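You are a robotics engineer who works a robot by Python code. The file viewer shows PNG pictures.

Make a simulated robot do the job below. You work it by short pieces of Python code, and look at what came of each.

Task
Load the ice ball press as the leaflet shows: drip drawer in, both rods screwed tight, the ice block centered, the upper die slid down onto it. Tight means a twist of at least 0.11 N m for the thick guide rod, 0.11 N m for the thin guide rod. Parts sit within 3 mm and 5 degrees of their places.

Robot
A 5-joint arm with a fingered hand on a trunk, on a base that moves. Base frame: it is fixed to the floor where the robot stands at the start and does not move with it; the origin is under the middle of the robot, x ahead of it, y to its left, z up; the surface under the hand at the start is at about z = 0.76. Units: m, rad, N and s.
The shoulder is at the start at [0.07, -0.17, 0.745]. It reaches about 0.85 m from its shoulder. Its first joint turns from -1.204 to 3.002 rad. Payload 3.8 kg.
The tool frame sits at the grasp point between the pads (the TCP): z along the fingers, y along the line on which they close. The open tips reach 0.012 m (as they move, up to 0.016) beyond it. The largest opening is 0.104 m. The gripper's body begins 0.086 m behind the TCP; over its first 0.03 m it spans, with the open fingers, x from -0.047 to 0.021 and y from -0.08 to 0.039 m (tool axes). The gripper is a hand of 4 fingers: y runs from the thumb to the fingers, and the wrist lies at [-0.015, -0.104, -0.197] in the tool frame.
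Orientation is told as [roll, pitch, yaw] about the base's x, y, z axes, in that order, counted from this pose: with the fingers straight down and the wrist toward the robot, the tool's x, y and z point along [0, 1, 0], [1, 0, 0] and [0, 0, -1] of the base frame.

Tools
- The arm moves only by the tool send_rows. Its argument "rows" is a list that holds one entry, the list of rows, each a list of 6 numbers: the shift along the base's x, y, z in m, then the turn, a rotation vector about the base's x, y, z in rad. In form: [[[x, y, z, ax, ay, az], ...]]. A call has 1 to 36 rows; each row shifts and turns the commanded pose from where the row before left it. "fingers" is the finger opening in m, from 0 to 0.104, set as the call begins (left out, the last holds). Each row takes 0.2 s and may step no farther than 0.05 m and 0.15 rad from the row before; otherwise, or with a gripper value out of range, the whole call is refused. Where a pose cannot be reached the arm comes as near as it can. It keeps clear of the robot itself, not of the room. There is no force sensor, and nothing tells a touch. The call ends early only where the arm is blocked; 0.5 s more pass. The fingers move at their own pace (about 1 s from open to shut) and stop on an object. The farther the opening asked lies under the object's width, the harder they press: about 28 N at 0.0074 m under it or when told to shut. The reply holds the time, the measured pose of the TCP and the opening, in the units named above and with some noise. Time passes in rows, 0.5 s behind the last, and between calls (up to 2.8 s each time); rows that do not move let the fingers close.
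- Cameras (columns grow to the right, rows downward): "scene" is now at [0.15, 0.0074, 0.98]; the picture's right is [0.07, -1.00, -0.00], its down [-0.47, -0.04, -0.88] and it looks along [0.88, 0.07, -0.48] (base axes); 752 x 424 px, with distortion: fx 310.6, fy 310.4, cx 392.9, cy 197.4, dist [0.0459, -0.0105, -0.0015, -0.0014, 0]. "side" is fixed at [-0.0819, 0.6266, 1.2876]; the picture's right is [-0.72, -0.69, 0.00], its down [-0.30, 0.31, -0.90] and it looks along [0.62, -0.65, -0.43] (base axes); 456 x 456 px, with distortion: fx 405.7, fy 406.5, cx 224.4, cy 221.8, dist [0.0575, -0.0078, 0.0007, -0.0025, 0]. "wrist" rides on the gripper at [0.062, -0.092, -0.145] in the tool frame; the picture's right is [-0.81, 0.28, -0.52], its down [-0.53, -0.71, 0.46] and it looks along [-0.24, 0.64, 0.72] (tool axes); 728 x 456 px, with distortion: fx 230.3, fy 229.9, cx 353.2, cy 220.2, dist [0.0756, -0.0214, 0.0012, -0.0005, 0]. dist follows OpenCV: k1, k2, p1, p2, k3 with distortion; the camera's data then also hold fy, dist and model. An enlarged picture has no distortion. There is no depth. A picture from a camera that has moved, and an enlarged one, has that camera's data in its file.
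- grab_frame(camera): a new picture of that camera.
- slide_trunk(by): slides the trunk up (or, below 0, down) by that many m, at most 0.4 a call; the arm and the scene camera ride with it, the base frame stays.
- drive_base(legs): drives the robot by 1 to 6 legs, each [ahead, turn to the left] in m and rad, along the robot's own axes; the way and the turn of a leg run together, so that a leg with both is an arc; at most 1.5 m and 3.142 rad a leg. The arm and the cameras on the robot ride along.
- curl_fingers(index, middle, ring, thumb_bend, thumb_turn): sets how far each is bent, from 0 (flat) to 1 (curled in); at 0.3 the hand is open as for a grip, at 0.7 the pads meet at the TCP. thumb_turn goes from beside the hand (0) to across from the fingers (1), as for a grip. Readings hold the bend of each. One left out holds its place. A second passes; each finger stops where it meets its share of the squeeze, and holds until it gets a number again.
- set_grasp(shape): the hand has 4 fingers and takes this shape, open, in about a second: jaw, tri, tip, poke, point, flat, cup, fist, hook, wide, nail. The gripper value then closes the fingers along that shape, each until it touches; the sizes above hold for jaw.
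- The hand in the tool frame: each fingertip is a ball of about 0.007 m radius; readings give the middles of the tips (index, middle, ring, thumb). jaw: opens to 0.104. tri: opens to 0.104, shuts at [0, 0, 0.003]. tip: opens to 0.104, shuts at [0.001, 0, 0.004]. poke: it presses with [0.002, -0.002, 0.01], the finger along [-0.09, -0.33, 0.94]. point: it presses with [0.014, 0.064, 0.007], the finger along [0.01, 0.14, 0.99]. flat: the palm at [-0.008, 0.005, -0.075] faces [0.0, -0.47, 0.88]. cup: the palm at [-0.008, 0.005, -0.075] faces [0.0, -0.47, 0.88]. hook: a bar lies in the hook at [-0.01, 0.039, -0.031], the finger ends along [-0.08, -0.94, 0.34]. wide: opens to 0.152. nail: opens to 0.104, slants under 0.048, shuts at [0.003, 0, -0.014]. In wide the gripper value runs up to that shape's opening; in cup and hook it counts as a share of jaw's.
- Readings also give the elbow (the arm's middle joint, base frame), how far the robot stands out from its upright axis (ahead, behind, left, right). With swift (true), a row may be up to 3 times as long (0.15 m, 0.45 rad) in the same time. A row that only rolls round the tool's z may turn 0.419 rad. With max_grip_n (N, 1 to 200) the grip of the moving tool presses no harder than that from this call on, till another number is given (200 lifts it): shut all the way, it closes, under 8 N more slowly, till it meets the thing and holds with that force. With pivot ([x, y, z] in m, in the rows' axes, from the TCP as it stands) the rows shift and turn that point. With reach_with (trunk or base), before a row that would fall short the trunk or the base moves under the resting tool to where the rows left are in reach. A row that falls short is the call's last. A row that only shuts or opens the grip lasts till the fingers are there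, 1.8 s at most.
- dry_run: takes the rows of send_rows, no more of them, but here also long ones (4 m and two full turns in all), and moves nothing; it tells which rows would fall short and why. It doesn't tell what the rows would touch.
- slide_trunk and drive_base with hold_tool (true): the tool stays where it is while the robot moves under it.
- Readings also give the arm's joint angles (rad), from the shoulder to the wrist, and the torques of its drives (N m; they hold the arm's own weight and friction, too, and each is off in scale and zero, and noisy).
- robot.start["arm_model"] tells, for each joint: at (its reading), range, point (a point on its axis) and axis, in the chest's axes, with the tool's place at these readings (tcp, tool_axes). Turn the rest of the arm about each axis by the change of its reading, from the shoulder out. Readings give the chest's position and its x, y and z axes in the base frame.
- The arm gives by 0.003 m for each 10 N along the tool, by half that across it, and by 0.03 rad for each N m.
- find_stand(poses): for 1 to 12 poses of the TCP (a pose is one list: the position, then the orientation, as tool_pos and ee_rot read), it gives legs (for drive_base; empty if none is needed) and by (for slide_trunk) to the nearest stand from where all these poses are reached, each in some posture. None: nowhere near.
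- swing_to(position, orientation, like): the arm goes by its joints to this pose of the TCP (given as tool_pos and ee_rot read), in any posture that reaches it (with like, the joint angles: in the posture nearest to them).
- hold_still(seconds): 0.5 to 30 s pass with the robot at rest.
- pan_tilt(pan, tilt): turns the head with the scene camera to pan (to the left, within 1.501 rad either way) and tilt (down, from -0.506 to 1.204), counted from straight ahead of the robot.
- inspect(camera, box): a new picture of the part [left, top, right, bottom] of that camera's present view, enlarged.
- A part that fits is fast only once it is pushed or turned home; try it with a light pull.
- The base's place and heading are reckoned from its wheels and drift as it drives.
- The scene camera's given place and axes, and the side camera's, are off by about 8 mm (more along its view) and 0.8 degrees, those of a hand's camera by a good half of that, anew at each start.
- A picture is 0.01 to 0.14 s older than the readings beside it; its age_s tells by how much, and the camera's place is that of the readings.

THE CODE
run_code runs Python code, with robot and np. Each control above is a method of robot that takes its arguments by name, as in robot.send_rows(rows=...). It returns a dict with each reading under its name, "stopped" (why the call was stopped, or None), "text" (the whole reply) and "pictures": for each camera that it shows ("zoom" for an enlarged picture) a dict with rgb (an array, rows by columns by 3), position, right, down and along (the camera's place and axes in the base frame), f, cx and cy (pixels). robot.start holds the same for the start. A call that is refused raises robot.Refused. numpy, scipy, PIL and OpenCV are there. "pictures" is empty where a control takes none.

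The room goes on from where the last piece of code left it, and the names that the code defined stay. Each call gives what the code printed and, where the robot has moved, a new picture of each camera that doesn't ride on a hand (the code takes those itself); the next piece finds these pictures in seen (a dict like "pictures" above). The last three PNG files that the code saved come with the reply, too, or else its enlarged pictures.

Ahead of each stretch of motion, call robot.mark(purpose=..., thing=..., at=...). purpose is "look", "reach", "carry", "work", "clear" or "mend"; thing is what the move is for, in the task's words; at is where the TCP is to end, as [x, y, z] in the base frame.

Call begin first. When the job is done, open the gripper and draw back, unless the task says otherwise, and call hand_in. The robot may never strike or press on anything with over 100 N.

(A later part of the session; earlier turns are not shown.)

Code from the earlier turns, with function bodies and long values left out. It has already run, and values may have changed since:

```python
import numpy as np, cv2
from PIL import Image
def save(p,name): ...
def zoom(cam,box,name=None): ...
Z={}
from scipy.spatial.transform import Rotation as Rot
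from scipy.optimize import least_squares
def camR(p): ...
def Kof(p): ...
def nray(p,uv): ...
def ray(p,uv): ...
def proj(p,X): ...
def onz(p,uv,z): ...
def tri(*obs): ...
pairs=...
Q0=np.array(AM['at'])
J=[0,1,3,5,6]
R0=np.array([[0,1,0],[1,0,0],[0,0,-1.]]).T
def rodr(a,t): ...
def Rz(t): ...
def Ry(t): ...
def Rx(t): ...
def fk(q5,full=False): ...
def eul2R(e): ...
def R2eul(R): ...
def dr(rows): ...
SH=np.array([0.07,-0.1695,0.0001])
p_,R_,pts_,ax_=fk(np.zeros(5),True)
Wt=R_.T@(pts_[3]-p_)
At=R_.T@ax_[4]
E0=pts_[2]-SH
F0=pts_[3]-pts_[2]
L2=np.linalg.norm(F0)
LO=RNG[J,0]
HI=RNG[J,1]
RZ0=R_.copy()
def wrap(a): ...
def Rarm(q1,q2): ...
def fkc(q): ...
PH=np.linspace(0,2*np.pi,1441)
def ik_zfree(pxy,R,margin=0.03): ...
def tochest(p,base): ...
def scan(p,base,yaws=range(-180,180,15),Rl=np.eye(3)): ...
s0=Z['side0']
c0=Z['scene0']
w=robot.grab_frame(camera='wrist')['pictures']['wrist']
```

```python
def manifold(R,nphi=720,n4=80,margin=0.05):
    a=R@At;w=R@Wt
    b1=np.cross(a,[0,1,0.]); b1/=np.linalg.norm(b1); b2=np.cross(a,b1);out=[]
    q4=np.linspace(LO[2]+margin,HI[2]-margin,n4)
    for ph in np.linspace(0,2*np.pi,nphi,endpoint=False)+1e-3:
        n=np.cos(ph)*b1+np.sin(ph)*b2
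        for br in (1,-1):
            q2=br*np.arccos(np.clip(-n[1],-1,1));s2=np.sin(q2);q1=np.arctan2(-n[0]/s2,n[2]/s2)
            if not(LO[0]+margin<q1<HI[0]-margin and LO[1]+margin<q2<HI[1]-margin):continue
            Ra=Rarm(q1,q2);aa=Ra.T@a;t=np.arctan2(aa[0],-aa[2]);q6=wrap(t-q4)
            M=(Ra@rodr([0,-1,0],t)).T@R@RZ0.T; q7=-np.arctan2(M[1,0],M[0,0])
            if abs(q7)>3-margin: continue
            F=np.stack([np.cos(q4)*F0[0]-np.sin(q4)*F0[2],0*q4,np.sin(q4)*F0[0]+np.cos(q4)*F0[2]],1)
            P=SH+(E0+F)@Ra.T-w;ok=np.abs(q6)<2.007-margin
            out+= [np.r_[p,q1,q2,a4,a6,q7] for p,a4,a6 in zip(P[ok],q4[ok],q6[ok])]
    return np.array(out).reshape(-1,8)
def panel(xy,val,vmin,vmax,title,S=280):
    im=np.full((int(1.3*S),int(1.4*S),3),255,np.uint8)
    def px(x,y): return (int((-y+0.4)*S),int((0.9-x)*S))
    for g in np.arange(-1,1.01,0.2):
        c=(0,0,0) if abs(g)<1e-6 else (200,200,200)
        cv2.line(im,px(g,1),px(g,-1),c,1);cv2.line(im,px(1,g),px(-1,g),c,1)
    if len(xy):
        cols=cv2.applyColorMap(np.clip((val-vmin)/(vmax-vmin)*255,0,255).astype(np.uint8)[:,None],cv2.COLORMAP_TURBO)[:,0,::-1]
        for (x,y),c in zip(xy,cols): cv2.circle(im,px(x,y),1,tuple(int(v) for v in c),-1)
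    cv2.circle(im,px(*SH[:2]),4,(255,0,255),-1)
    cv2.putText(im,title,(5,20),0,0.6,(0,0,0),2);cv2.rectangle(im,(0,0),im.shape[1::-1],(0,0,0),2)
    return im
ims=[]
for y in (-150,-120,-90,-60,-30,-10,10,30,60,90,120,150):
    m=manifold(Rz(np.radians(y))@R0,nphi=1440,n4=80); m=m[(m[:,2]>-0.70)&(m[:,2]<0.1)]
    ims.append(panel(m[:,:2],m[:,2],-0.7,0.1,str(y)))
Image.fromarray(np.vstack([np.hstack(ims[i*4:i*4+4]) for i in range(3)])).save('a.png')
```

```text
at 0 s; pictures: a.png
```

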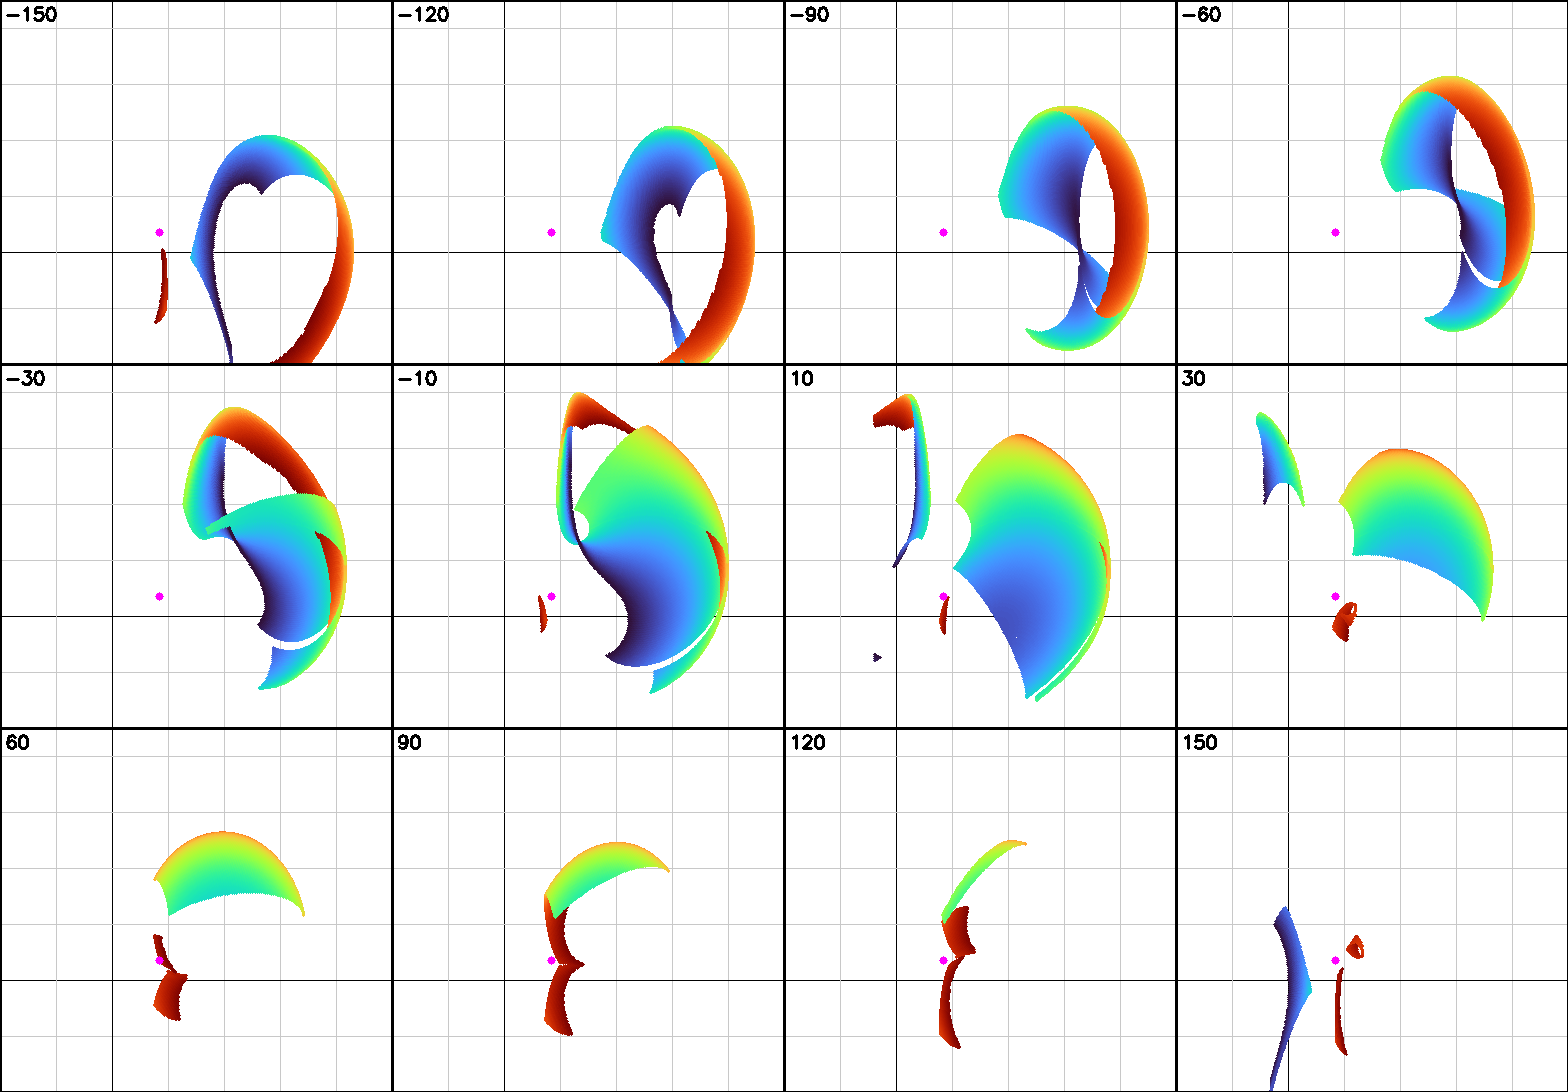

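```python
for r_,azs in ((0.478,(-35,-45,-55,-65,-75,-85)),(0.56,(-35,-45,-55,-65,-75))):
  for az in azs:
    p=r_*np.array([np.cos(np.radians(az)),np.sin(np.radians(az))])
    print('r',r_,'az',az,p)
    s=''
    for y in range(-60,130,15):
        for q,z in ik_zfree(p,Rz(np.radians(y))@R0):
            if -0.65<z<0.1: s+='  %d:%.3f(%.1f,%.1f,%.1f)'%(y,z,q[0],q[1],q[2])
    print(s)
```

```text
r 0.478 az -35 [ 0.3916 -0.2742]
  -30:-0.391(-0.2,0.4,2.3)  -15:-0.641(-0.2,0.2,1.5)  0:-0.336(-0.9,2.2,2.4)  15:-0.340(-0.9,2.1,2.3)  30:-0.347(-0.8,2.0,2.2)  45:-0.348(-0.8,2.0,2.1)  60:-0.341(-0.8,2.1,2.1)  75:0.097(0.0,2.5,1.6)  75:-0.329(-0.9,2.2,2.0)  90:0.052(-0.1,2.5,1.6)  90:-0.314(-0.9,2.3,1.9)  105:0.019(-0.2,2.5,1.6)  105:-0.305(-0.9,2.4,1.8)  120:-0.310(-1.0,2.5,1.8)
r 0.478 az -45 [ 0.338 -0.338]
  -60:-0.365(-0.2,0.6,2.4)  -45:-0.429(-0.4,0.7,2.3)  -30:-0.512(-0.5,0.6,2.0)  -15:-0.388(-1.0,1.7,2.4)  0:-0.410(-0.9,1.6,2.3)  15:-0.423(-0.9,1.6,2.1)  30:-0.427(-1.0,1.7,2.1)  45:-0.425(-1.0,1.8,2.0)  60:-0.419(-1.0,1.9,1.9)  75:-0.411(-1.1,2.0,1.8)  90:-0.407(-1.1,2.1,1.8)
r 0.478 az -55 [ 0.2742 -0.3916]
  -60:-0.456(-0.7,0.9,2.3)  -45:-0.455(-0.8,1.0,2.3)  -45:-0.417(-1.1,1.6,2.4)  -15:-0.511(-0.8,1.0,2.0)  0:-0.501(-0.9,1.2,2.0)  15:-0.494(-1.0,1.3,1.9)  30:-0.486(-1.0,1.4,1.8)  45:-0.476(-1.1,1.6,1.8)
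r 0.478 az -65 [ 0.202  -0.4332]
  -15:-0.621(-0.8,0.7,1.5)  0:-0.570(-0.9,0.9,1.7)  15:-0.545(-1.0,1.1,1.7)  30:-0.526(-1.1,1.3,1.7)
r 0.478 az -75 [ 0.1237 -0.4617]
  0:-0.614(-0.9,0.8,1.4)  15:-0.577(-1.0,1.0,1.4)
r 0.478 az -85 [ 0.0417 -0.4762]
  0:-0.637(-0.9,0.7,1.1)  15:-0.593(-1.1,0.9,1.2)
r 0.56 az -35 [ 0.4587 -0.3212]
  -45:-0.325(0.2,0.5,2.2)  -30:-0.503(-0.1,0.4,1.8)  0:-0.342(-0.9,2.3,2.1)  15:-0.329(-0.8,2.2,2.1)  30:-0.320(-0.8,2.1,2.0)  45:-0.306(-0.8,2.1,1.9)  60:-0.283(-0.8,2.2,1.8)  75:0.040(-0.3,2.5,1.4)  75:-0.252(-0.7,2.3,1.7)  90:-0.025(-0.4,2.5,1.4)  90:-0.214(-0.7,2.4,1.6)  105:-0.073(-0.5,2.5,1.4)  105:-0.184(-0.7,2.4,1.5)  120:-0.213(-0.9,2.5,1.4)
r 0.56 az -45 [ 0.396 -0.396]
  -60:-0.448(-0.2,0.6,2.0)  -45:-0.523(-0.2,0.6,1.8)  -15:-0.401(-1.0,1.9,2.1)  0:-0.405(-0.9,1.8,2.0)  15:-0.408(-0.9,1.8,1.9)  30:-0.404(-0.9,1.8,1.8)  45:-0.394(-0.9,1.9,1.7)  60:-0.381(-1.0,2.0,1.6)  75:-0.367(-1.0,2.0,1.6)  90:-0.359(-1.1,2.2,1.5)
r 0.56 az -55 [ 0.3212 -0.4587]
  -60:-0.544(-0.4,0.7,1.8)  -45:-0.595(-0.4,0.6,1.6)  -30:-0.457(-1.0,1.5,2.0)  -15:-0.474(-0.9,1.4,1.9)  0:-0.478(-0.9,1.4,1.8)  15:-0.473(-1.0,1.5,1.7)  30:-0.463(-1.0,1.6,1.6)  45:-0.449(-1.0,1.7,1.5)  60:-0.435(-1.1,1.8,1.5)
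r 0.56 az -65 [ 0.2367 -0.5075]
  -60:-0.544(-0.8,1.0,1.8)  -30:-0.585(-0.7,0.9,1.5)  -15:-0.559(-0.8,1.0,1.5)  0:-0.539(-0.9,1.2,1.5)  15:-0.520(-1.0,1.3,1.5)  30:-0.501(-1.1,1.4,1.4)  45:-0.483(-1.1,1.5,1.4)
r 0.56 az -75 [ 0.1449 -0.5409]
  -15:-0.615(-0.8,0.9,1.2)  0:-0.579(-0.9,1.0,1.2)  15:-0.549(-1.0,1.1,1.2)  30:-0.522(-1.1,1.2,1.2)
at 0 s; pictures: none, as the robot has not moved
```

```python
def overlay(p,pts=(),lines=(),balls=(),scale=1,crop=None):
    im=cv2.resize(p['rgb'],None,fx=scale,fy=scale,interpolation=cv2.INTER_CUBIC).copy()
    def P(X): return (proj(p,X)+0.5)*scale-0.5
    for X in pts:
        u=P(X)[0]; cv2.drawMarker(im,(int(round(u[0])),int(round(u[1]))),(0,255,255),cv2.MARKER_CROSS,9,1)
    for L in lines:
        u=P(np.array(L)); cv2.polylines(im,[np.round(u*16).astype(np.int32)],False,(0,255,0),1,cv2.LINE_AA,4)
    for X,r in balls:
        u=P(X)[0]; d=(np.array(X)-p['position'])@camR(p)[:,2]
        cv2.circle(im,(int(u[0]*16),int(u[1]*16)),int(r/d*p['f']*scale*16),(255,0,0),1,cv2.LINE_AA,4)
    if crop is not None: im=im[crop[1]*scale:crop[3]*scale,crop[0]*scale:crop[2]*scale]
    return im
def show(im,name): Image.fromarray(im).save(name)
def toolpose(r): return np.array(r['tool_pos']),eul2R(r['ee_rot'])
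def tips(r):
    p,R=toolpose(r); return p+np.array(r['fingertips'])@R.T
T0=tips(robot.start);print(T0)
Z['whand']=zoom('wrist',[250,150,510,400])
show(overlay(Z['hand'],balls=[(t,0.007) for t in T0],scale=2),'a.png')
show(overlay(Z['shand'],balls=[(t,0.007) for t in T0],scale=2),'b.png')
show(overlay(Z['whand'],balls=[(t,0.007) for t in T0],scale=2),'c.png')
```

```text
[[ 0.6566 -0.0087  0.98  ]
 [ 0.657  -0.0256  0.9799]
 [ 0.6579 -0.043   0.9825]
 [ 0.5396 -0.0149  0.981 ]]
at 0 s; pictures: a.png, b.png, c.png
```

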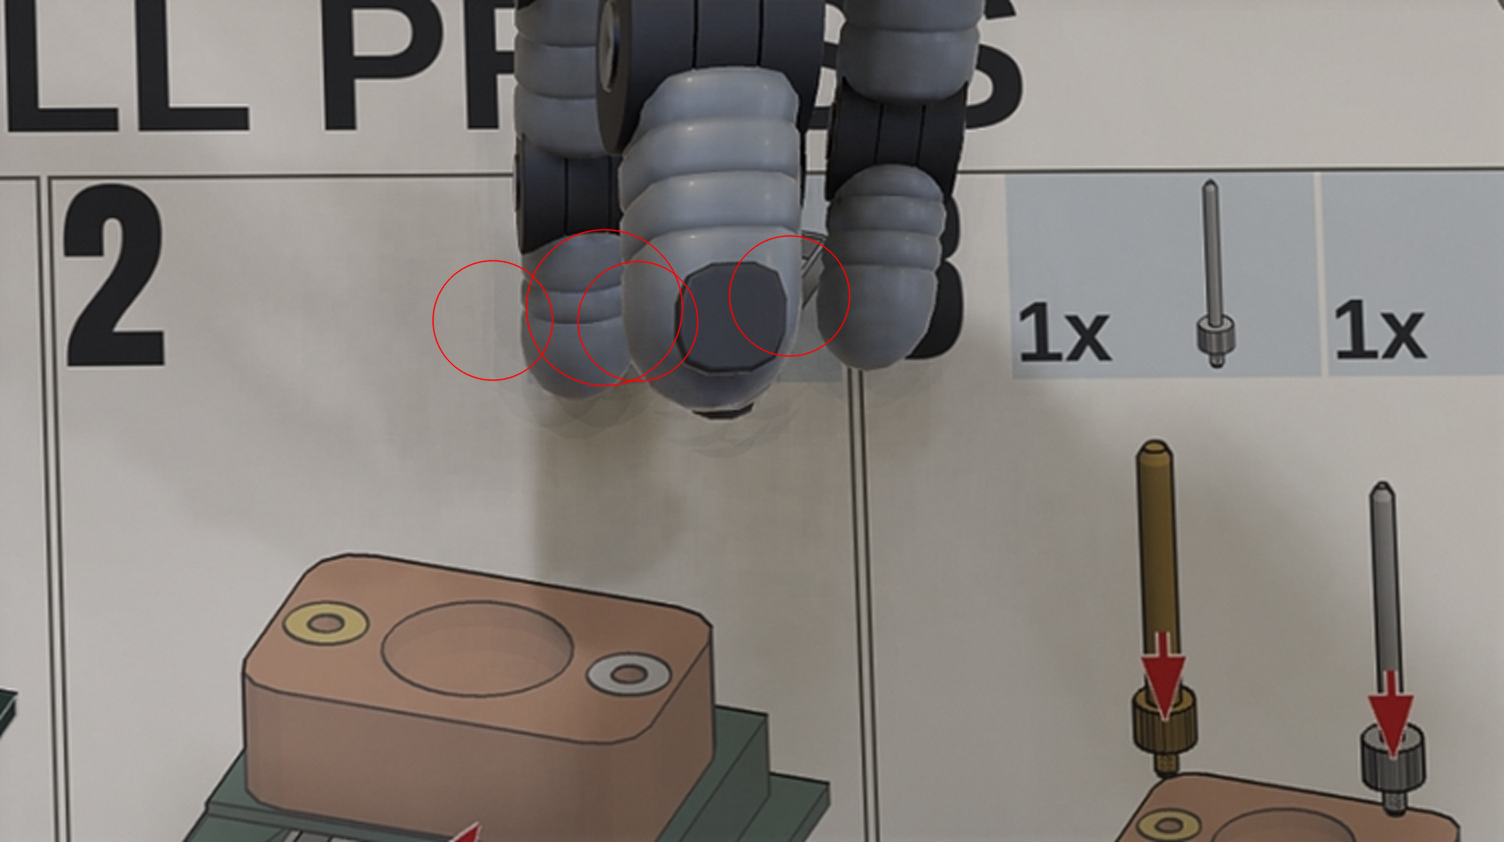

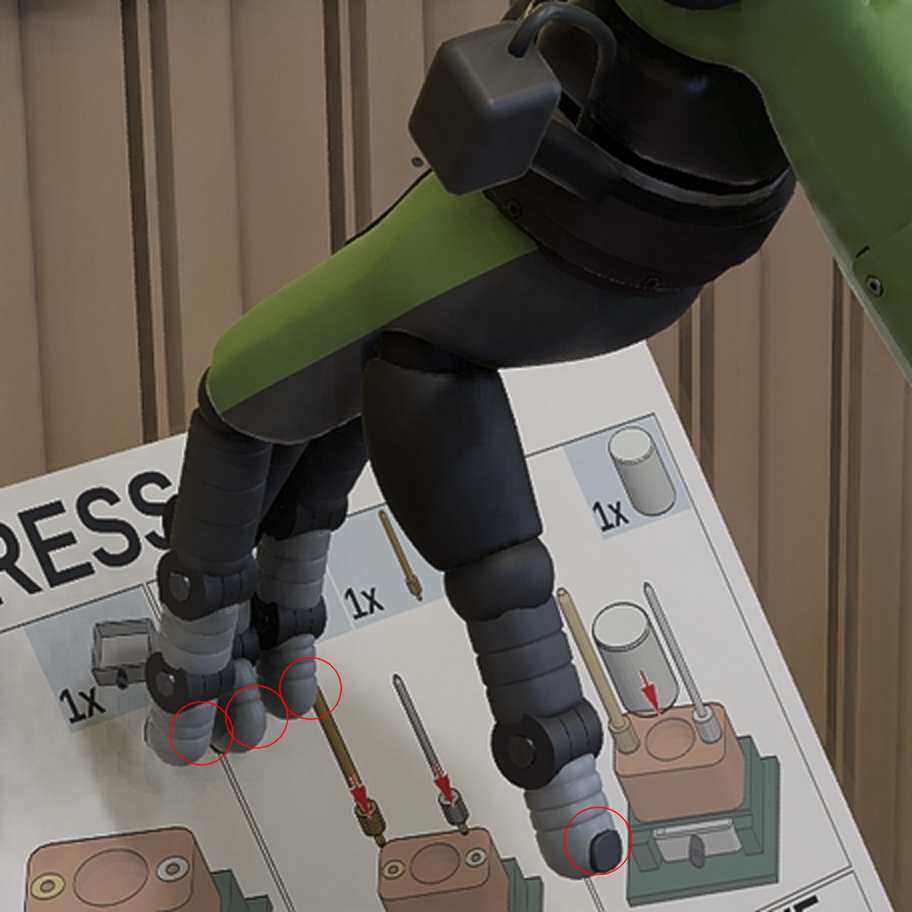

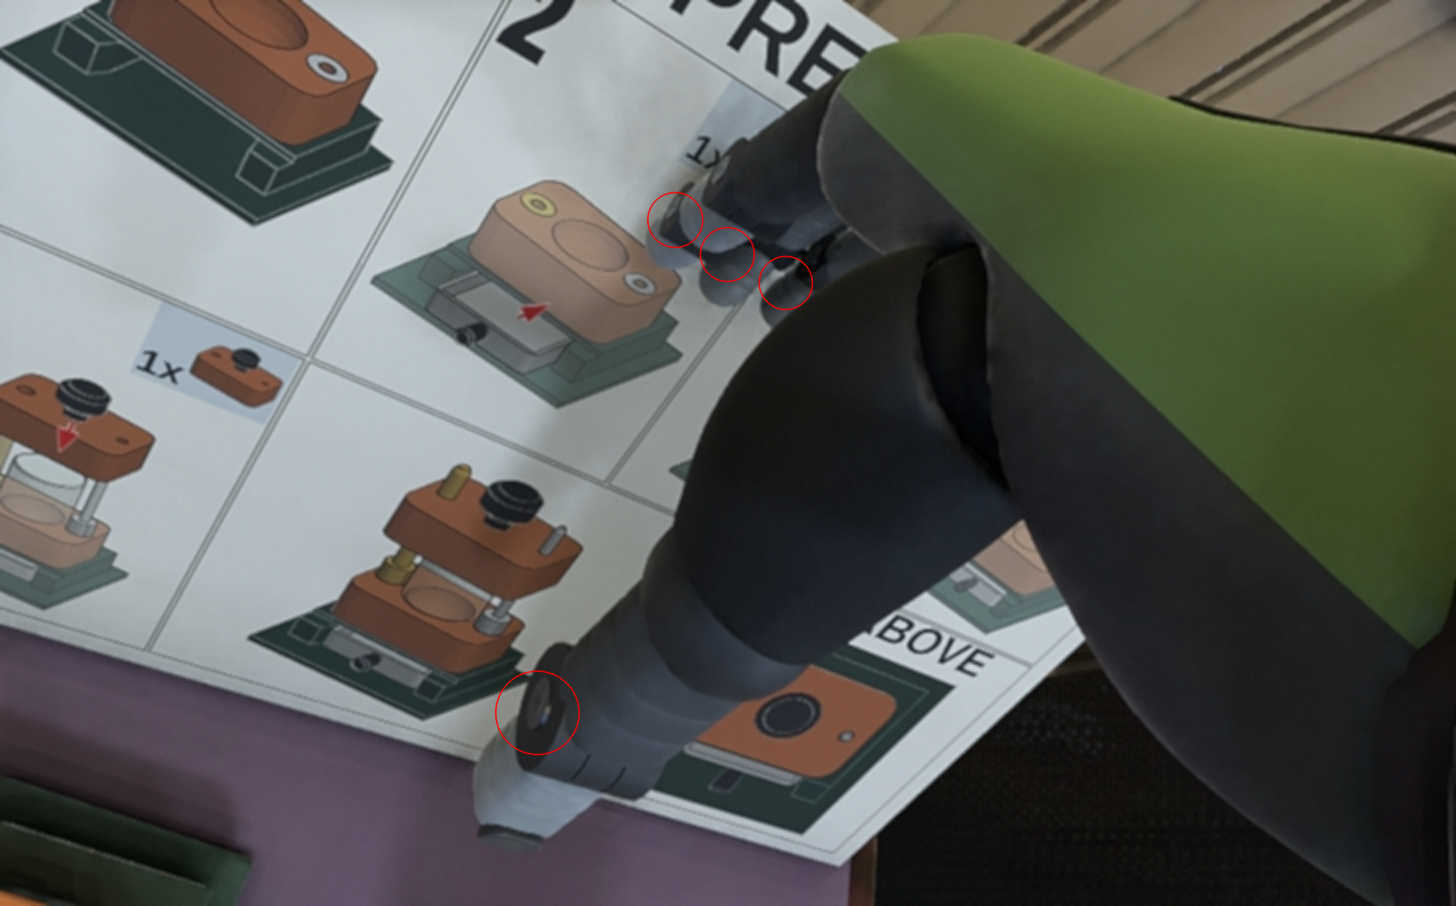

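```python
Z['lf_sc1']=zoom('scene',[315,0,465,100]);Z['lf_sc2']=zoom('scene',[315,95,475,200]);Z['lf_sc3']=zoom('scene',[440,95,600,200])
Z['lf_sd1']=zoom('side',[108,140,198,230]);Z['lf_sd2']=zoom('side',[135,195,225,285]);Z['lf_sd3']=zoom('side',[185,155,270,240])
Z['lf_w']=zoom('wrist',[100,0,480,400])
# rough leaflet plane
LA=np.array([0.5767,0.1403,0.745]);LB=np.array([0.622,-0.2896,0.745]);LC=np.array([0.6966,0.1713,1.0224])
lu=(LB-LA)/np.linalg.norm(LB-LA);lv=LC-LA;lv-=lu*(lv@lu);lv/=np.linalg.norm(lv)
def rect(p,O,u,v,W,H,res):
    a,b=np.meshgrid(np.arange(int(W/res))*res,np.arange(int(H/res))[::-1]*res)
    X=O+a[...,None]*u+b[...,None]*v
    Xc=(X.reshape(-1,3)-p['position'])@camR(p)
    assert 'dist' not in p
    uv=(Xc[:,:2]/Xc[:,2:]*p['f']+[p['cx'],p['cy']]).reshape(a.shape+(2,)).astype(np.float32)
    return cv2.remap(p['rgb'],uv[...,0],uv[...,1],cv2.INTER_LINEAR),uv
RC={k:rect(Z[k],LA-0.03*lu-0.02*lv,lu,lv,0.48,0.35,0.0006) for k in Z if k.startswith('lf_')}
show(np.vstack([np.hstack([np.maximum.reduce([RC[k][0] for k in RC if k.startswith(s)]) for s in ('lf_sc','lf_sd')]),np.hstack([RC['lf_w'][0],RC['lf_w'][0]*0])]),'a.png')
```

```text
at 0 s; pictures: a.png
```

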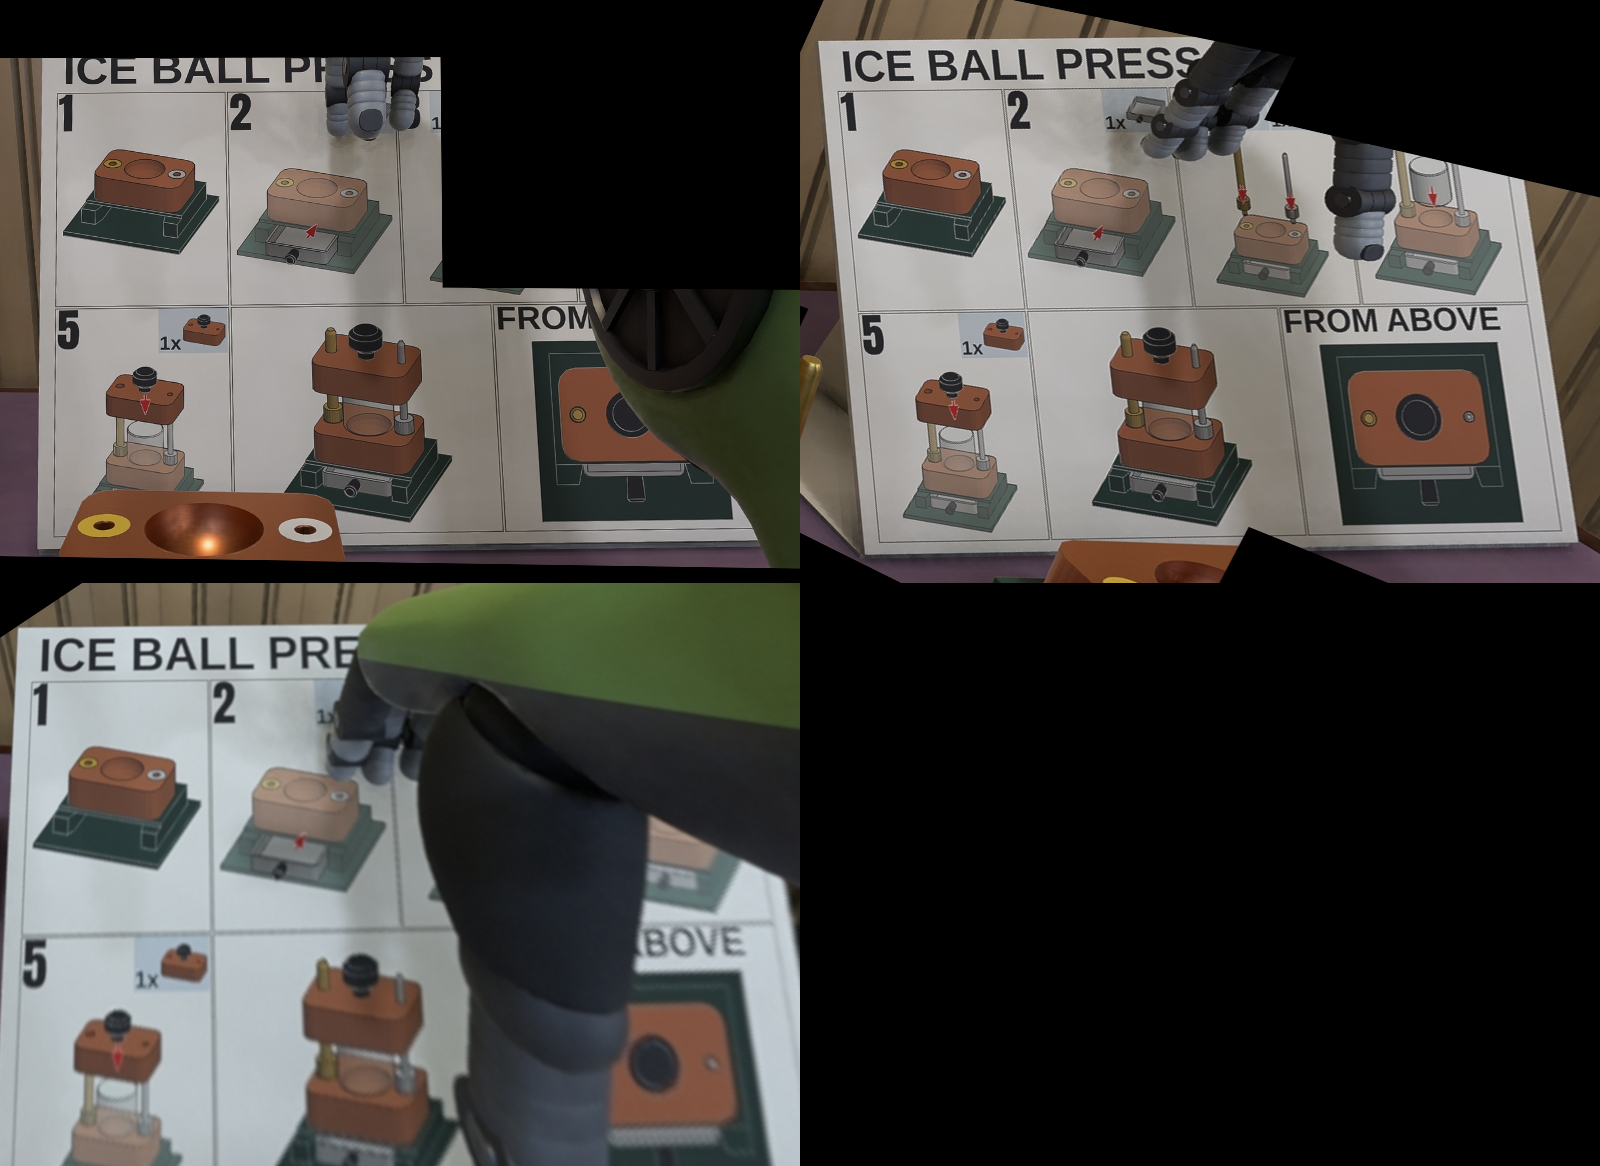

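```python
def gray(im): return cv2.GaussianBlur(cv2.cvtColor(im,cv2.COLOR_RGB2GRAY).astype(np.float32),(0,0),1.0)
def ncc(A,B,c,h=18,s=45,guess=(0,0)):
    x,y=c;T=A[y-h:y+h+1,x-h:x+h+1];x2,y2=x+guess[0],y+guess[1]
    x0,y0=max(0,x2-h-s),max(0,y2-h-s);S=B[y0:y2+h+s+1,x0:x2+h+s+1]
    if T.shape!=(2*h+1,2*h+1) or T.min()<1 or min(S.shape)<=2*h+3: return None
    m=cv2.matchTemplate(S,T,cv2.TM_CCOEFF_NORMED);_,v,_,(i,j)=cv2.minMaxLoc(m)
    if not(0<i<m.shape[1]-1 and 0<j<m.shape[0]-1):return None
    dx=0.5*(m[j,i-1]-m[j,i+1])/(m[j,i-1]-2*v+m[j,i+1]);dy=0.5*(m[j-1,i]-m[j+1,i])/(m[j-1,i]-2*v+m[j+1,i])
    return v,np.array([x0+i+h+dx,y0+j+h+dy])
def samp(uv,c): return np.array([cv2.getRectSubPix(uv[...,k].copy(),(1,1),(float(c[0]),float(c[1])))[0,0] for k in (0,1)],float)
G={k:gray(RC[k][0]) for k in RC}
feats=[(50,112),(218,112),(100,165),(163,175),(150,245),(268,183),(330,193),(283,257),(342,266),(72,333),(203,333),(150,385),(326,343),(358,340),(395,357),(360,490),(423,508),(495,322),(532,355),(568,418),(618,417),(670,417),(640,487),(712,512),(553,513),(690,320),(225,309),(130,66),(443,203),(492,208),(520,257)]
OBS=[]  # picture key, landmark, uv, sigma px
for i,c in enumerate(feats):
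    ks=[k for k in G if k.startswith('lf_sd') and G[k][c[1]-18:c[1]+19,c[0]-18:c[0]+19].min()>3]
    if not ks: continue
    k0=ks[0];o=[(k0,'lf%d'%i,samp(RC[k0][1],c),1.0)]
    for pre in ('lf_sc','lf_w'):
        best=None
        for k in G:
            if k.startswith(pre):
                r=ncc(G[k0],G[k],c,s=35)
                if r and r[0]>0.85 and (best is None or r[0]>best[1][0]): best=(k,r)
        if best: o.append((best[0],'lf%d'%i,samp(RC[best[0]][1],best[1][1]),1.0 if pre=='lf_sc' else 0.7))
    if len(o)>1: OBS+=o
print(len(OBS))
for k,(a,b) in pairs.items():
    if k in('icetop',):sg=3
    else: sg=1.5
    OBS+=[(a[0],k,a[1],sg),(b[0],k,b[1],sg)]
def camof(k):
    p=Z[k]
    if 'cam' not in p:
        p['cam']='side' if abs(p['position'][1]-0.6266)<1e-3 else ('scene' if abs(p['position'][0]-0.15)<1e-3 else 'wrist')
        p['stand']=0
    return p['cam']
for k in Z: camof(k)
FIX={'t0_%d'%i:(0,T0[i]) for i in range(4)}  # known points in a stand's reported frame
OBS+=[('hand','t0_0',(288,171),3),('hand','t0_2',(436,156),3),('hand','t0_3',(356,163),4),
      ('shand','t0_0',(89.5,367),2),('shand','t0_1',(119,361),2),('shand','t0_2',(144,344),2),('shand','t0_3',(288,422),3),
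      ('whand','t0_0',(336,120),3),('whand','t0_1',(363,139),2),('whand','t0_3',(258,399),4)]
Z['wpress']=zoom('wrist',[0,330,260,456],'a.png');camof('wpress')
Z['wdie']=zoom('wrist',[0,90,180,220],'b.png');camof('wdie')
```

```text
62
at 0 s; pictures: a.png, b.png
```

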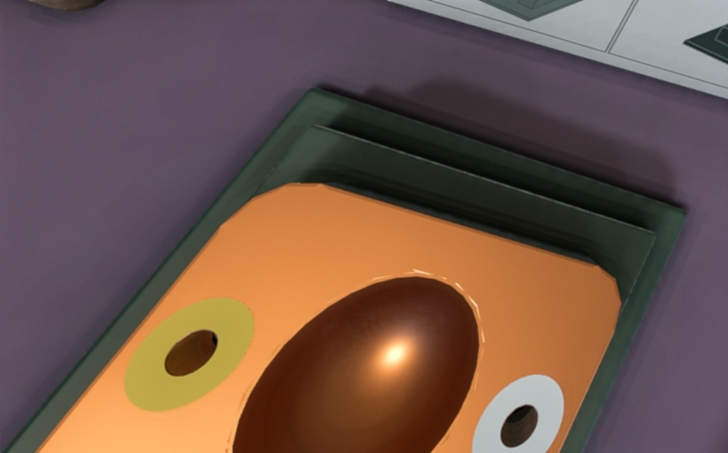

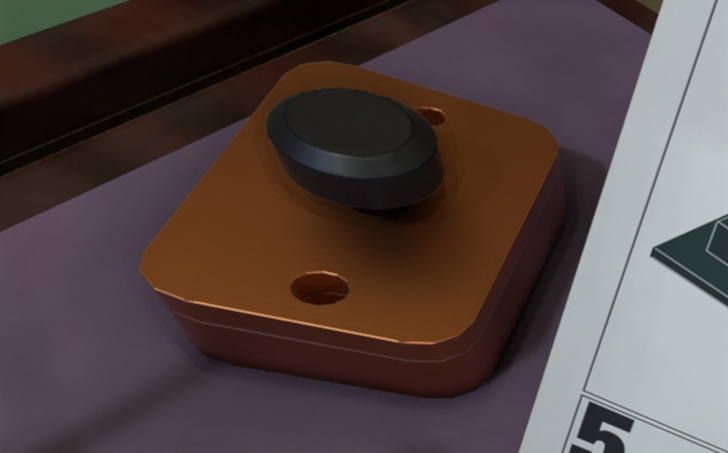

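```python
OBS+=[('wpress','yellow',(191,353),1.5),('wpress','white',(519,425.5),1.5),('wpress','plateBL',(313,88),2),('spress','plateBL',(26,268),2),
      ('wpress','plateBR',(686,209),2),('press','plateBR',(555,150),2),('wpress','roofBL',(315,125),2),('spress','roofBL',(55,223),2),
      ('wpress','roofBR',(655,231),2),('press','roofFL',(205,227),2),('spress','roofFL',(191,288),2),('press','roofFR',(555,231),2),('spress','roofFR',(348,184),2),
      ('wdie','knobtop',(348,122),2),('wdie','diebig',(320,287),1.5),('wdie','diesmall',(424,116),2.5),('sdie','diesmall',(130,185),1.5)]
SAMEZ=[['yellow','white'],['plateFL','plateFR','plateBL','plateBR'],['railLtopouter','railLtopinner','railRtopinner','railRtopouter'],['roofBL','roofBR','roofFL','roofFR'],['diebig','diesmall'],['thintop','thicktop'],['drawerinBL','drawerinBR','drawerinFL']]
CORR={c:np.zeros(6) for c in('scene','side','wrist')}
ST={0:np.zeros(3)}   # true = Rz(th)@reported + (x,y)
LM={}
def st2w(s,X,ST_=None):
    v=(ST_ or ST)[s]; return np.asarray(X)@Rz(v[2]).T+np.array([v[0],v[1],0])
def w2st(s,X):
    v=ST[s]; return (np.asarray(X)-np.array([v[0],v[1],0]))@Rz(v[2])
def truecam(p,CORR_=None,ST_=None,world=True):
    c=(CORR_ or CORR)[p['cam']];R=p.setdefault('_R',camR(p));o=np.array(p['position'])+R@c[:3];R=R@Rot.from_rotvec(c[3:]).as_matrix()
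    if p['cam']!='side' and world:
        v=(ST_ or ST)[p['stand']];Rs=Rz(v[2]);o=Rs@o+np.array([v[0],v[1],0]);R=Rs@R
    return o,R
def C(k):
    """picture with corrected pose, in the world (= start) frame"""
    p=Z[k] if isinstance(k,str) else k;o,R=truecam(p);q=dict(p);q.update(position=o,right=R[:,0],down=R[:,1],along=R[:,2]);return q
STPRI={}
def ba(verbose=True):
    names=sorted({o[1] for o in OBS if o[1] not in FIX})
    for n in names:
        if n not in LM:
            ob=[(C(o[0]),o[2]) for o in OBS if o[1]==n]
            if len(ob)>1: LM[n]=tri(*ob)[0]
            else:
                g=[m for grp in SAMEZ if n in grp for m in grp if m in LM]; LM[n]=onz(*ob[0],LM[g[0]][2] if g else 0.77)
    cams=['scene','side','wrist'];sts=[s for s in ST if s!=0]
    x0=np.r_[np.concatenate([CORR[c] for c in cams]),np.ravel([ST[s] for s in sts]),np.ravel([LM[n] for n in names])]
    nr=np.array([nray(Z[o[0]],o[2])[:2] for o in OBS]);wt=np.array([Z[o[0]]['f']/o[3] for o in OBS])
    pk=sorted({o[0] for o in OBS});pi=np.array([pk.index(o[0]) for o in OBS])
    lf=[n for n in names if n.startswith('lf')]
    def un(x):
        Cc={c:x[6*i:6*i+6] for i,c in enumerate(cams)};S={0:np.zeros(3)};S.update({s:x[18+3*i:21+3*i] for i,s in enumerate(sts)})
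        L=dict(zip(names,x[18+3*len(sts):].reshape(-1,3)));return Cc,S,L
    def res(x):
        Cc,S,L=un(x);cp=[truecam(Z[k],Cc,S) for k in pk];O=np.array([c[0] for c in cp])[pi];Rr=np.array([c[1] for c in cp])[pi]
        X=np.array([L[o[1]] if o[1] in L else st2w(*FIX[o[1]],S) for o in OBS])
        Xc=np.einsum('ni,nij->nj',X-O,Rr);r=[((Xc[:,:2]/Xc[:,2:]-nr)*wt[:,None]).ravel()]
        for c in cams:
            k=0.6 if c=='wrist' else 1;r.append(Cc[c]/(k*np.array([.008,.008,.015,.014,.014,.014])))
        for s in sts: r.append(S[s]/np.array([.02,.02,.05]))
        for g in SAMEZ:
            z=np.array([L[n][2] for n in g if n in L]);r.append((z-z.mean())/0.0003)
        P=np.array([L[n] for n in lf]);P=P-P.mean(0);n=np.linalg.svd(P,full_matrices=False)[2][2];n=n*np.sign(n[2]);r.append(P@n/0.0002)
        return np.concatenate(r)
    s=least_squares(res,x0,loss='soft_l1',x_scale=0.001,max_nfev=40)
    Cc,S,L=un(s.x);CORR.update(Cc);ST.update(S);LM.update(L)
    r=s.fun[:2*len(OBS)].reshape(-1,2);e=np.linalg.norm(r,axis=1)
    if verbose:
        print('rms',np.sqrt((e**2).mean()));print('bad',[(OBS[i][0],OBS[i][1],(r[i]*OBS[i][3]).round(1)) for i in np.where(e>2)[0]])
        cov=np.sqrt(np.diag(np.linalg.inv(s.jac.T@s.jac+1e-3*np.eye(len(x0)))))
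        for i,c in enumerate(cams):print(c,CORR[c],cov[6*i:6*i+6])
        print(ST)
ba()
for n in LM:
    if not n.startswith('lf'):print(n,LM[n])
```

```text
rms 9.674557145971372
bad [('lf_sd1', 'lf4', array([-0. ,  9.8])), ('lf_sc2', 'lf4', array([ -0.9, -21.8])), ('lf_w', 'lf4', array([2.8, 6.6])), ('lf_w', 'lf11', array([-48.9,  10.2])), ('lf_w', 'lf12', array([-15.9,  -2.4])), ('lf_w', 'lf22', array([-16.7,  23.7])), ('lf_sc1', 'lf27', array([-2.2, 60.2]))]
scene [-0.0077 -0.0031  0.0055  0.0042 -0.0049  0.0031] [0.0022 0.0025 0.0042 0.004  0.0042 0.0037]
side [ 0.0023 -0.0012  0.0059  0.0003  0.0012  0.004 ] [0.0045 0.0036 0.0096 0.0036 0.0045 0.0038]
wrist [ 0.0018 -0.0051  0.0103  0.0038 -0.0013  0.0019] [0.001  0.0013 0.002  0.0051 0.0046 0.0041]
{0: array([0., 0., 0.])}
diebig [0.6446 0.2588 0.796 ]
diesmall [0.7198 0.2931 0.7961]
drawerinBL [ 0.4629 -0.1073  0.7789]
drawerinBR [ 0.5022 -0.1697  0.7787]
drawerinFL [ 0.3948 -0.1502  0.7788]
icetop [0.4095 0.2529 0.8167]
knobtop [0.6825 0.2758 0.8303]
plateBL [0.5173 0.1223 0.7649]
plateBR [ 0.5246 -0.0247  0.765 ]
plateFL [0.3744 0.116  0.765 ]
plateFR [ 0.3821 -0.0321  0.7649]
railLbotouter [0.403  0.1051 0.7676]
railLtopinner [0.4049 0.0874 0.7859]
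railLtopouter [0.4035 0.1049 0.7861]
railRbotinner [ 0.4085 -0.0014  0.7673]
railRtopinner [ 0.4092 -0.001   0.7861]
railRtopouter [ 0.4099 -0.0184  0.786 ]
roofBL [0.5085 0.1088 0.7899]
roofBR [ 0.5143 -0.0118  0.7899]
roofFL [0.4201 0.105  0.79  ]
roofFR [ 0.4261 -0.017   0.7899]
thicktop [0.5332 0.2188 0.9039]
thintop [0.5306 0.2779 0.9036]
white [0.4635 0.0046 0.8271]
yellow [0.4597 0.0882 0.827 ]
at 0 s; pictures: none, as the robot has not moved
```

```python
OBS=[o for o in OBS if o[1] not in('lf4','lf11','lf12','lf22','lf27')]
ba()
for n in LM:
    if not n.startswith('lf'):print(n,LM[n])
def topview(k,cx,cy,z,W,H,res=0.0002):
    p=C(k); im,uv=rect(p,np.array([cx-H/2,cy+W/2,z]),np.array([0,-1.,0]),np.array([1.,0,0]),W,H,res); im=im.copy()
    for y in np.arange(np.ceil((cy-W/2)/0.01),np.floor((cy+W/2)/0.01)+1)*0.01:
        u=int(round((cy+W/2-y)/res));cv2.line(im,(u,0),(u,8),(0,255,255),1)
        if round(y*100)%2==0: cv2.putText(im,'%.0f'%(y*1000),(u-12,20),0,0.4,(0,255,255),1)
    for x in np.arange(np.ceil((cx-H/2)/0.01),np.floor((cx+H/2)/0.01)+1)*0.01:
        v=im.shape[0]-1-int(round((x-cx+H/2)/res));cv2.line(im,(0,v),(8,v),(0,255,255),1)
        if round(x*100)%2==0: cv2.putText(im,'%.0f'%(x*1000),(10,v+4),0,0.4,(0,255,255),1)
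    return im
zd=LM['drawerinBL'][2]
show(np.hstack([topview('drawer',0.44,-0.165,zd,0.15,0.15),topview('sdrawer',0.44,-0.165,zd,0.15,0.15)]),'a.png')
show(overlay(C('sdrawer'),scale=3),'b.png');show(overlay(C('drawer'),scale=2),'c.png')
```

```text
rms 0.5830764224839735
bad []
scene [-0.0071 -0.0025  0.0061  0.0063 -0.007   0.0043] [0.0022 0.0026 0.0043 0.0042 0.0043 0.0038]
side [ 0.0013 -0.003   0.0056 -0.0015  0.0022  0.0044] [0.0046 0.0037 0.0098 0.0036 0.0046 0.0038]
wrist [ 0.0013 -0.0043  0.0099  0.0082  0.0012  0.0018] [0.001  0.0013 0.0021 0.0054 0.0048 0.0041]
{0: array([0., 0., 0.])}
diebig [0.6449 0.2588 0.7963]
diesmall [0.72   0.2932 0.7964]
drawerinBL [ 0.462  -0.1064  0.7795]
drawerinBR [ 0.5011 -0.1684  0.7793]
drawerinFL [ 0.3939 -0.1489  0.7794]
icetop [0.4098 0.253  0.8169]
knobtop [0.6827 0.2759 0.8307]
plateBL [0.5179 0.122  0.7649]
plateBR [ 0.5254 -0.0246  0.7649]
plateFL [0.3747 0.1161 0.7649]
plateFR [ 0.3822 -0.0319  0.7649]
railLbotouter [0.4032 0.1052 0.7677]
railLtopinner [0.4051 0.0875 0.786 ]
railLtopouter [0.4037 0.1049 0.7862]
railRbotinner [ 0.4084 -0.0011  0.7675]
railRtopinner [ 0.4092 -0.0008  0.7862]
railRtopouter [ 0.4099 -0.0182  0.7861]
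roofBL [0.5091 0.1086 0.7899]
roofBR [ 0.5151 -0.0119  0.79  ]
roofFL [0.4203 0.1051 0.79  ]
roofFR [ 0.4261 -0.0168  0.79  ]
thicktop [0.5334 0.2189 0.9043]
thintop [0.5308 0.2781 0.9041]
white [0.4641 0.0045 0.8269]
yellow [0.4602 0.088  0.8268]
at 0 s; pictures: a.png, b.png, c.png
```

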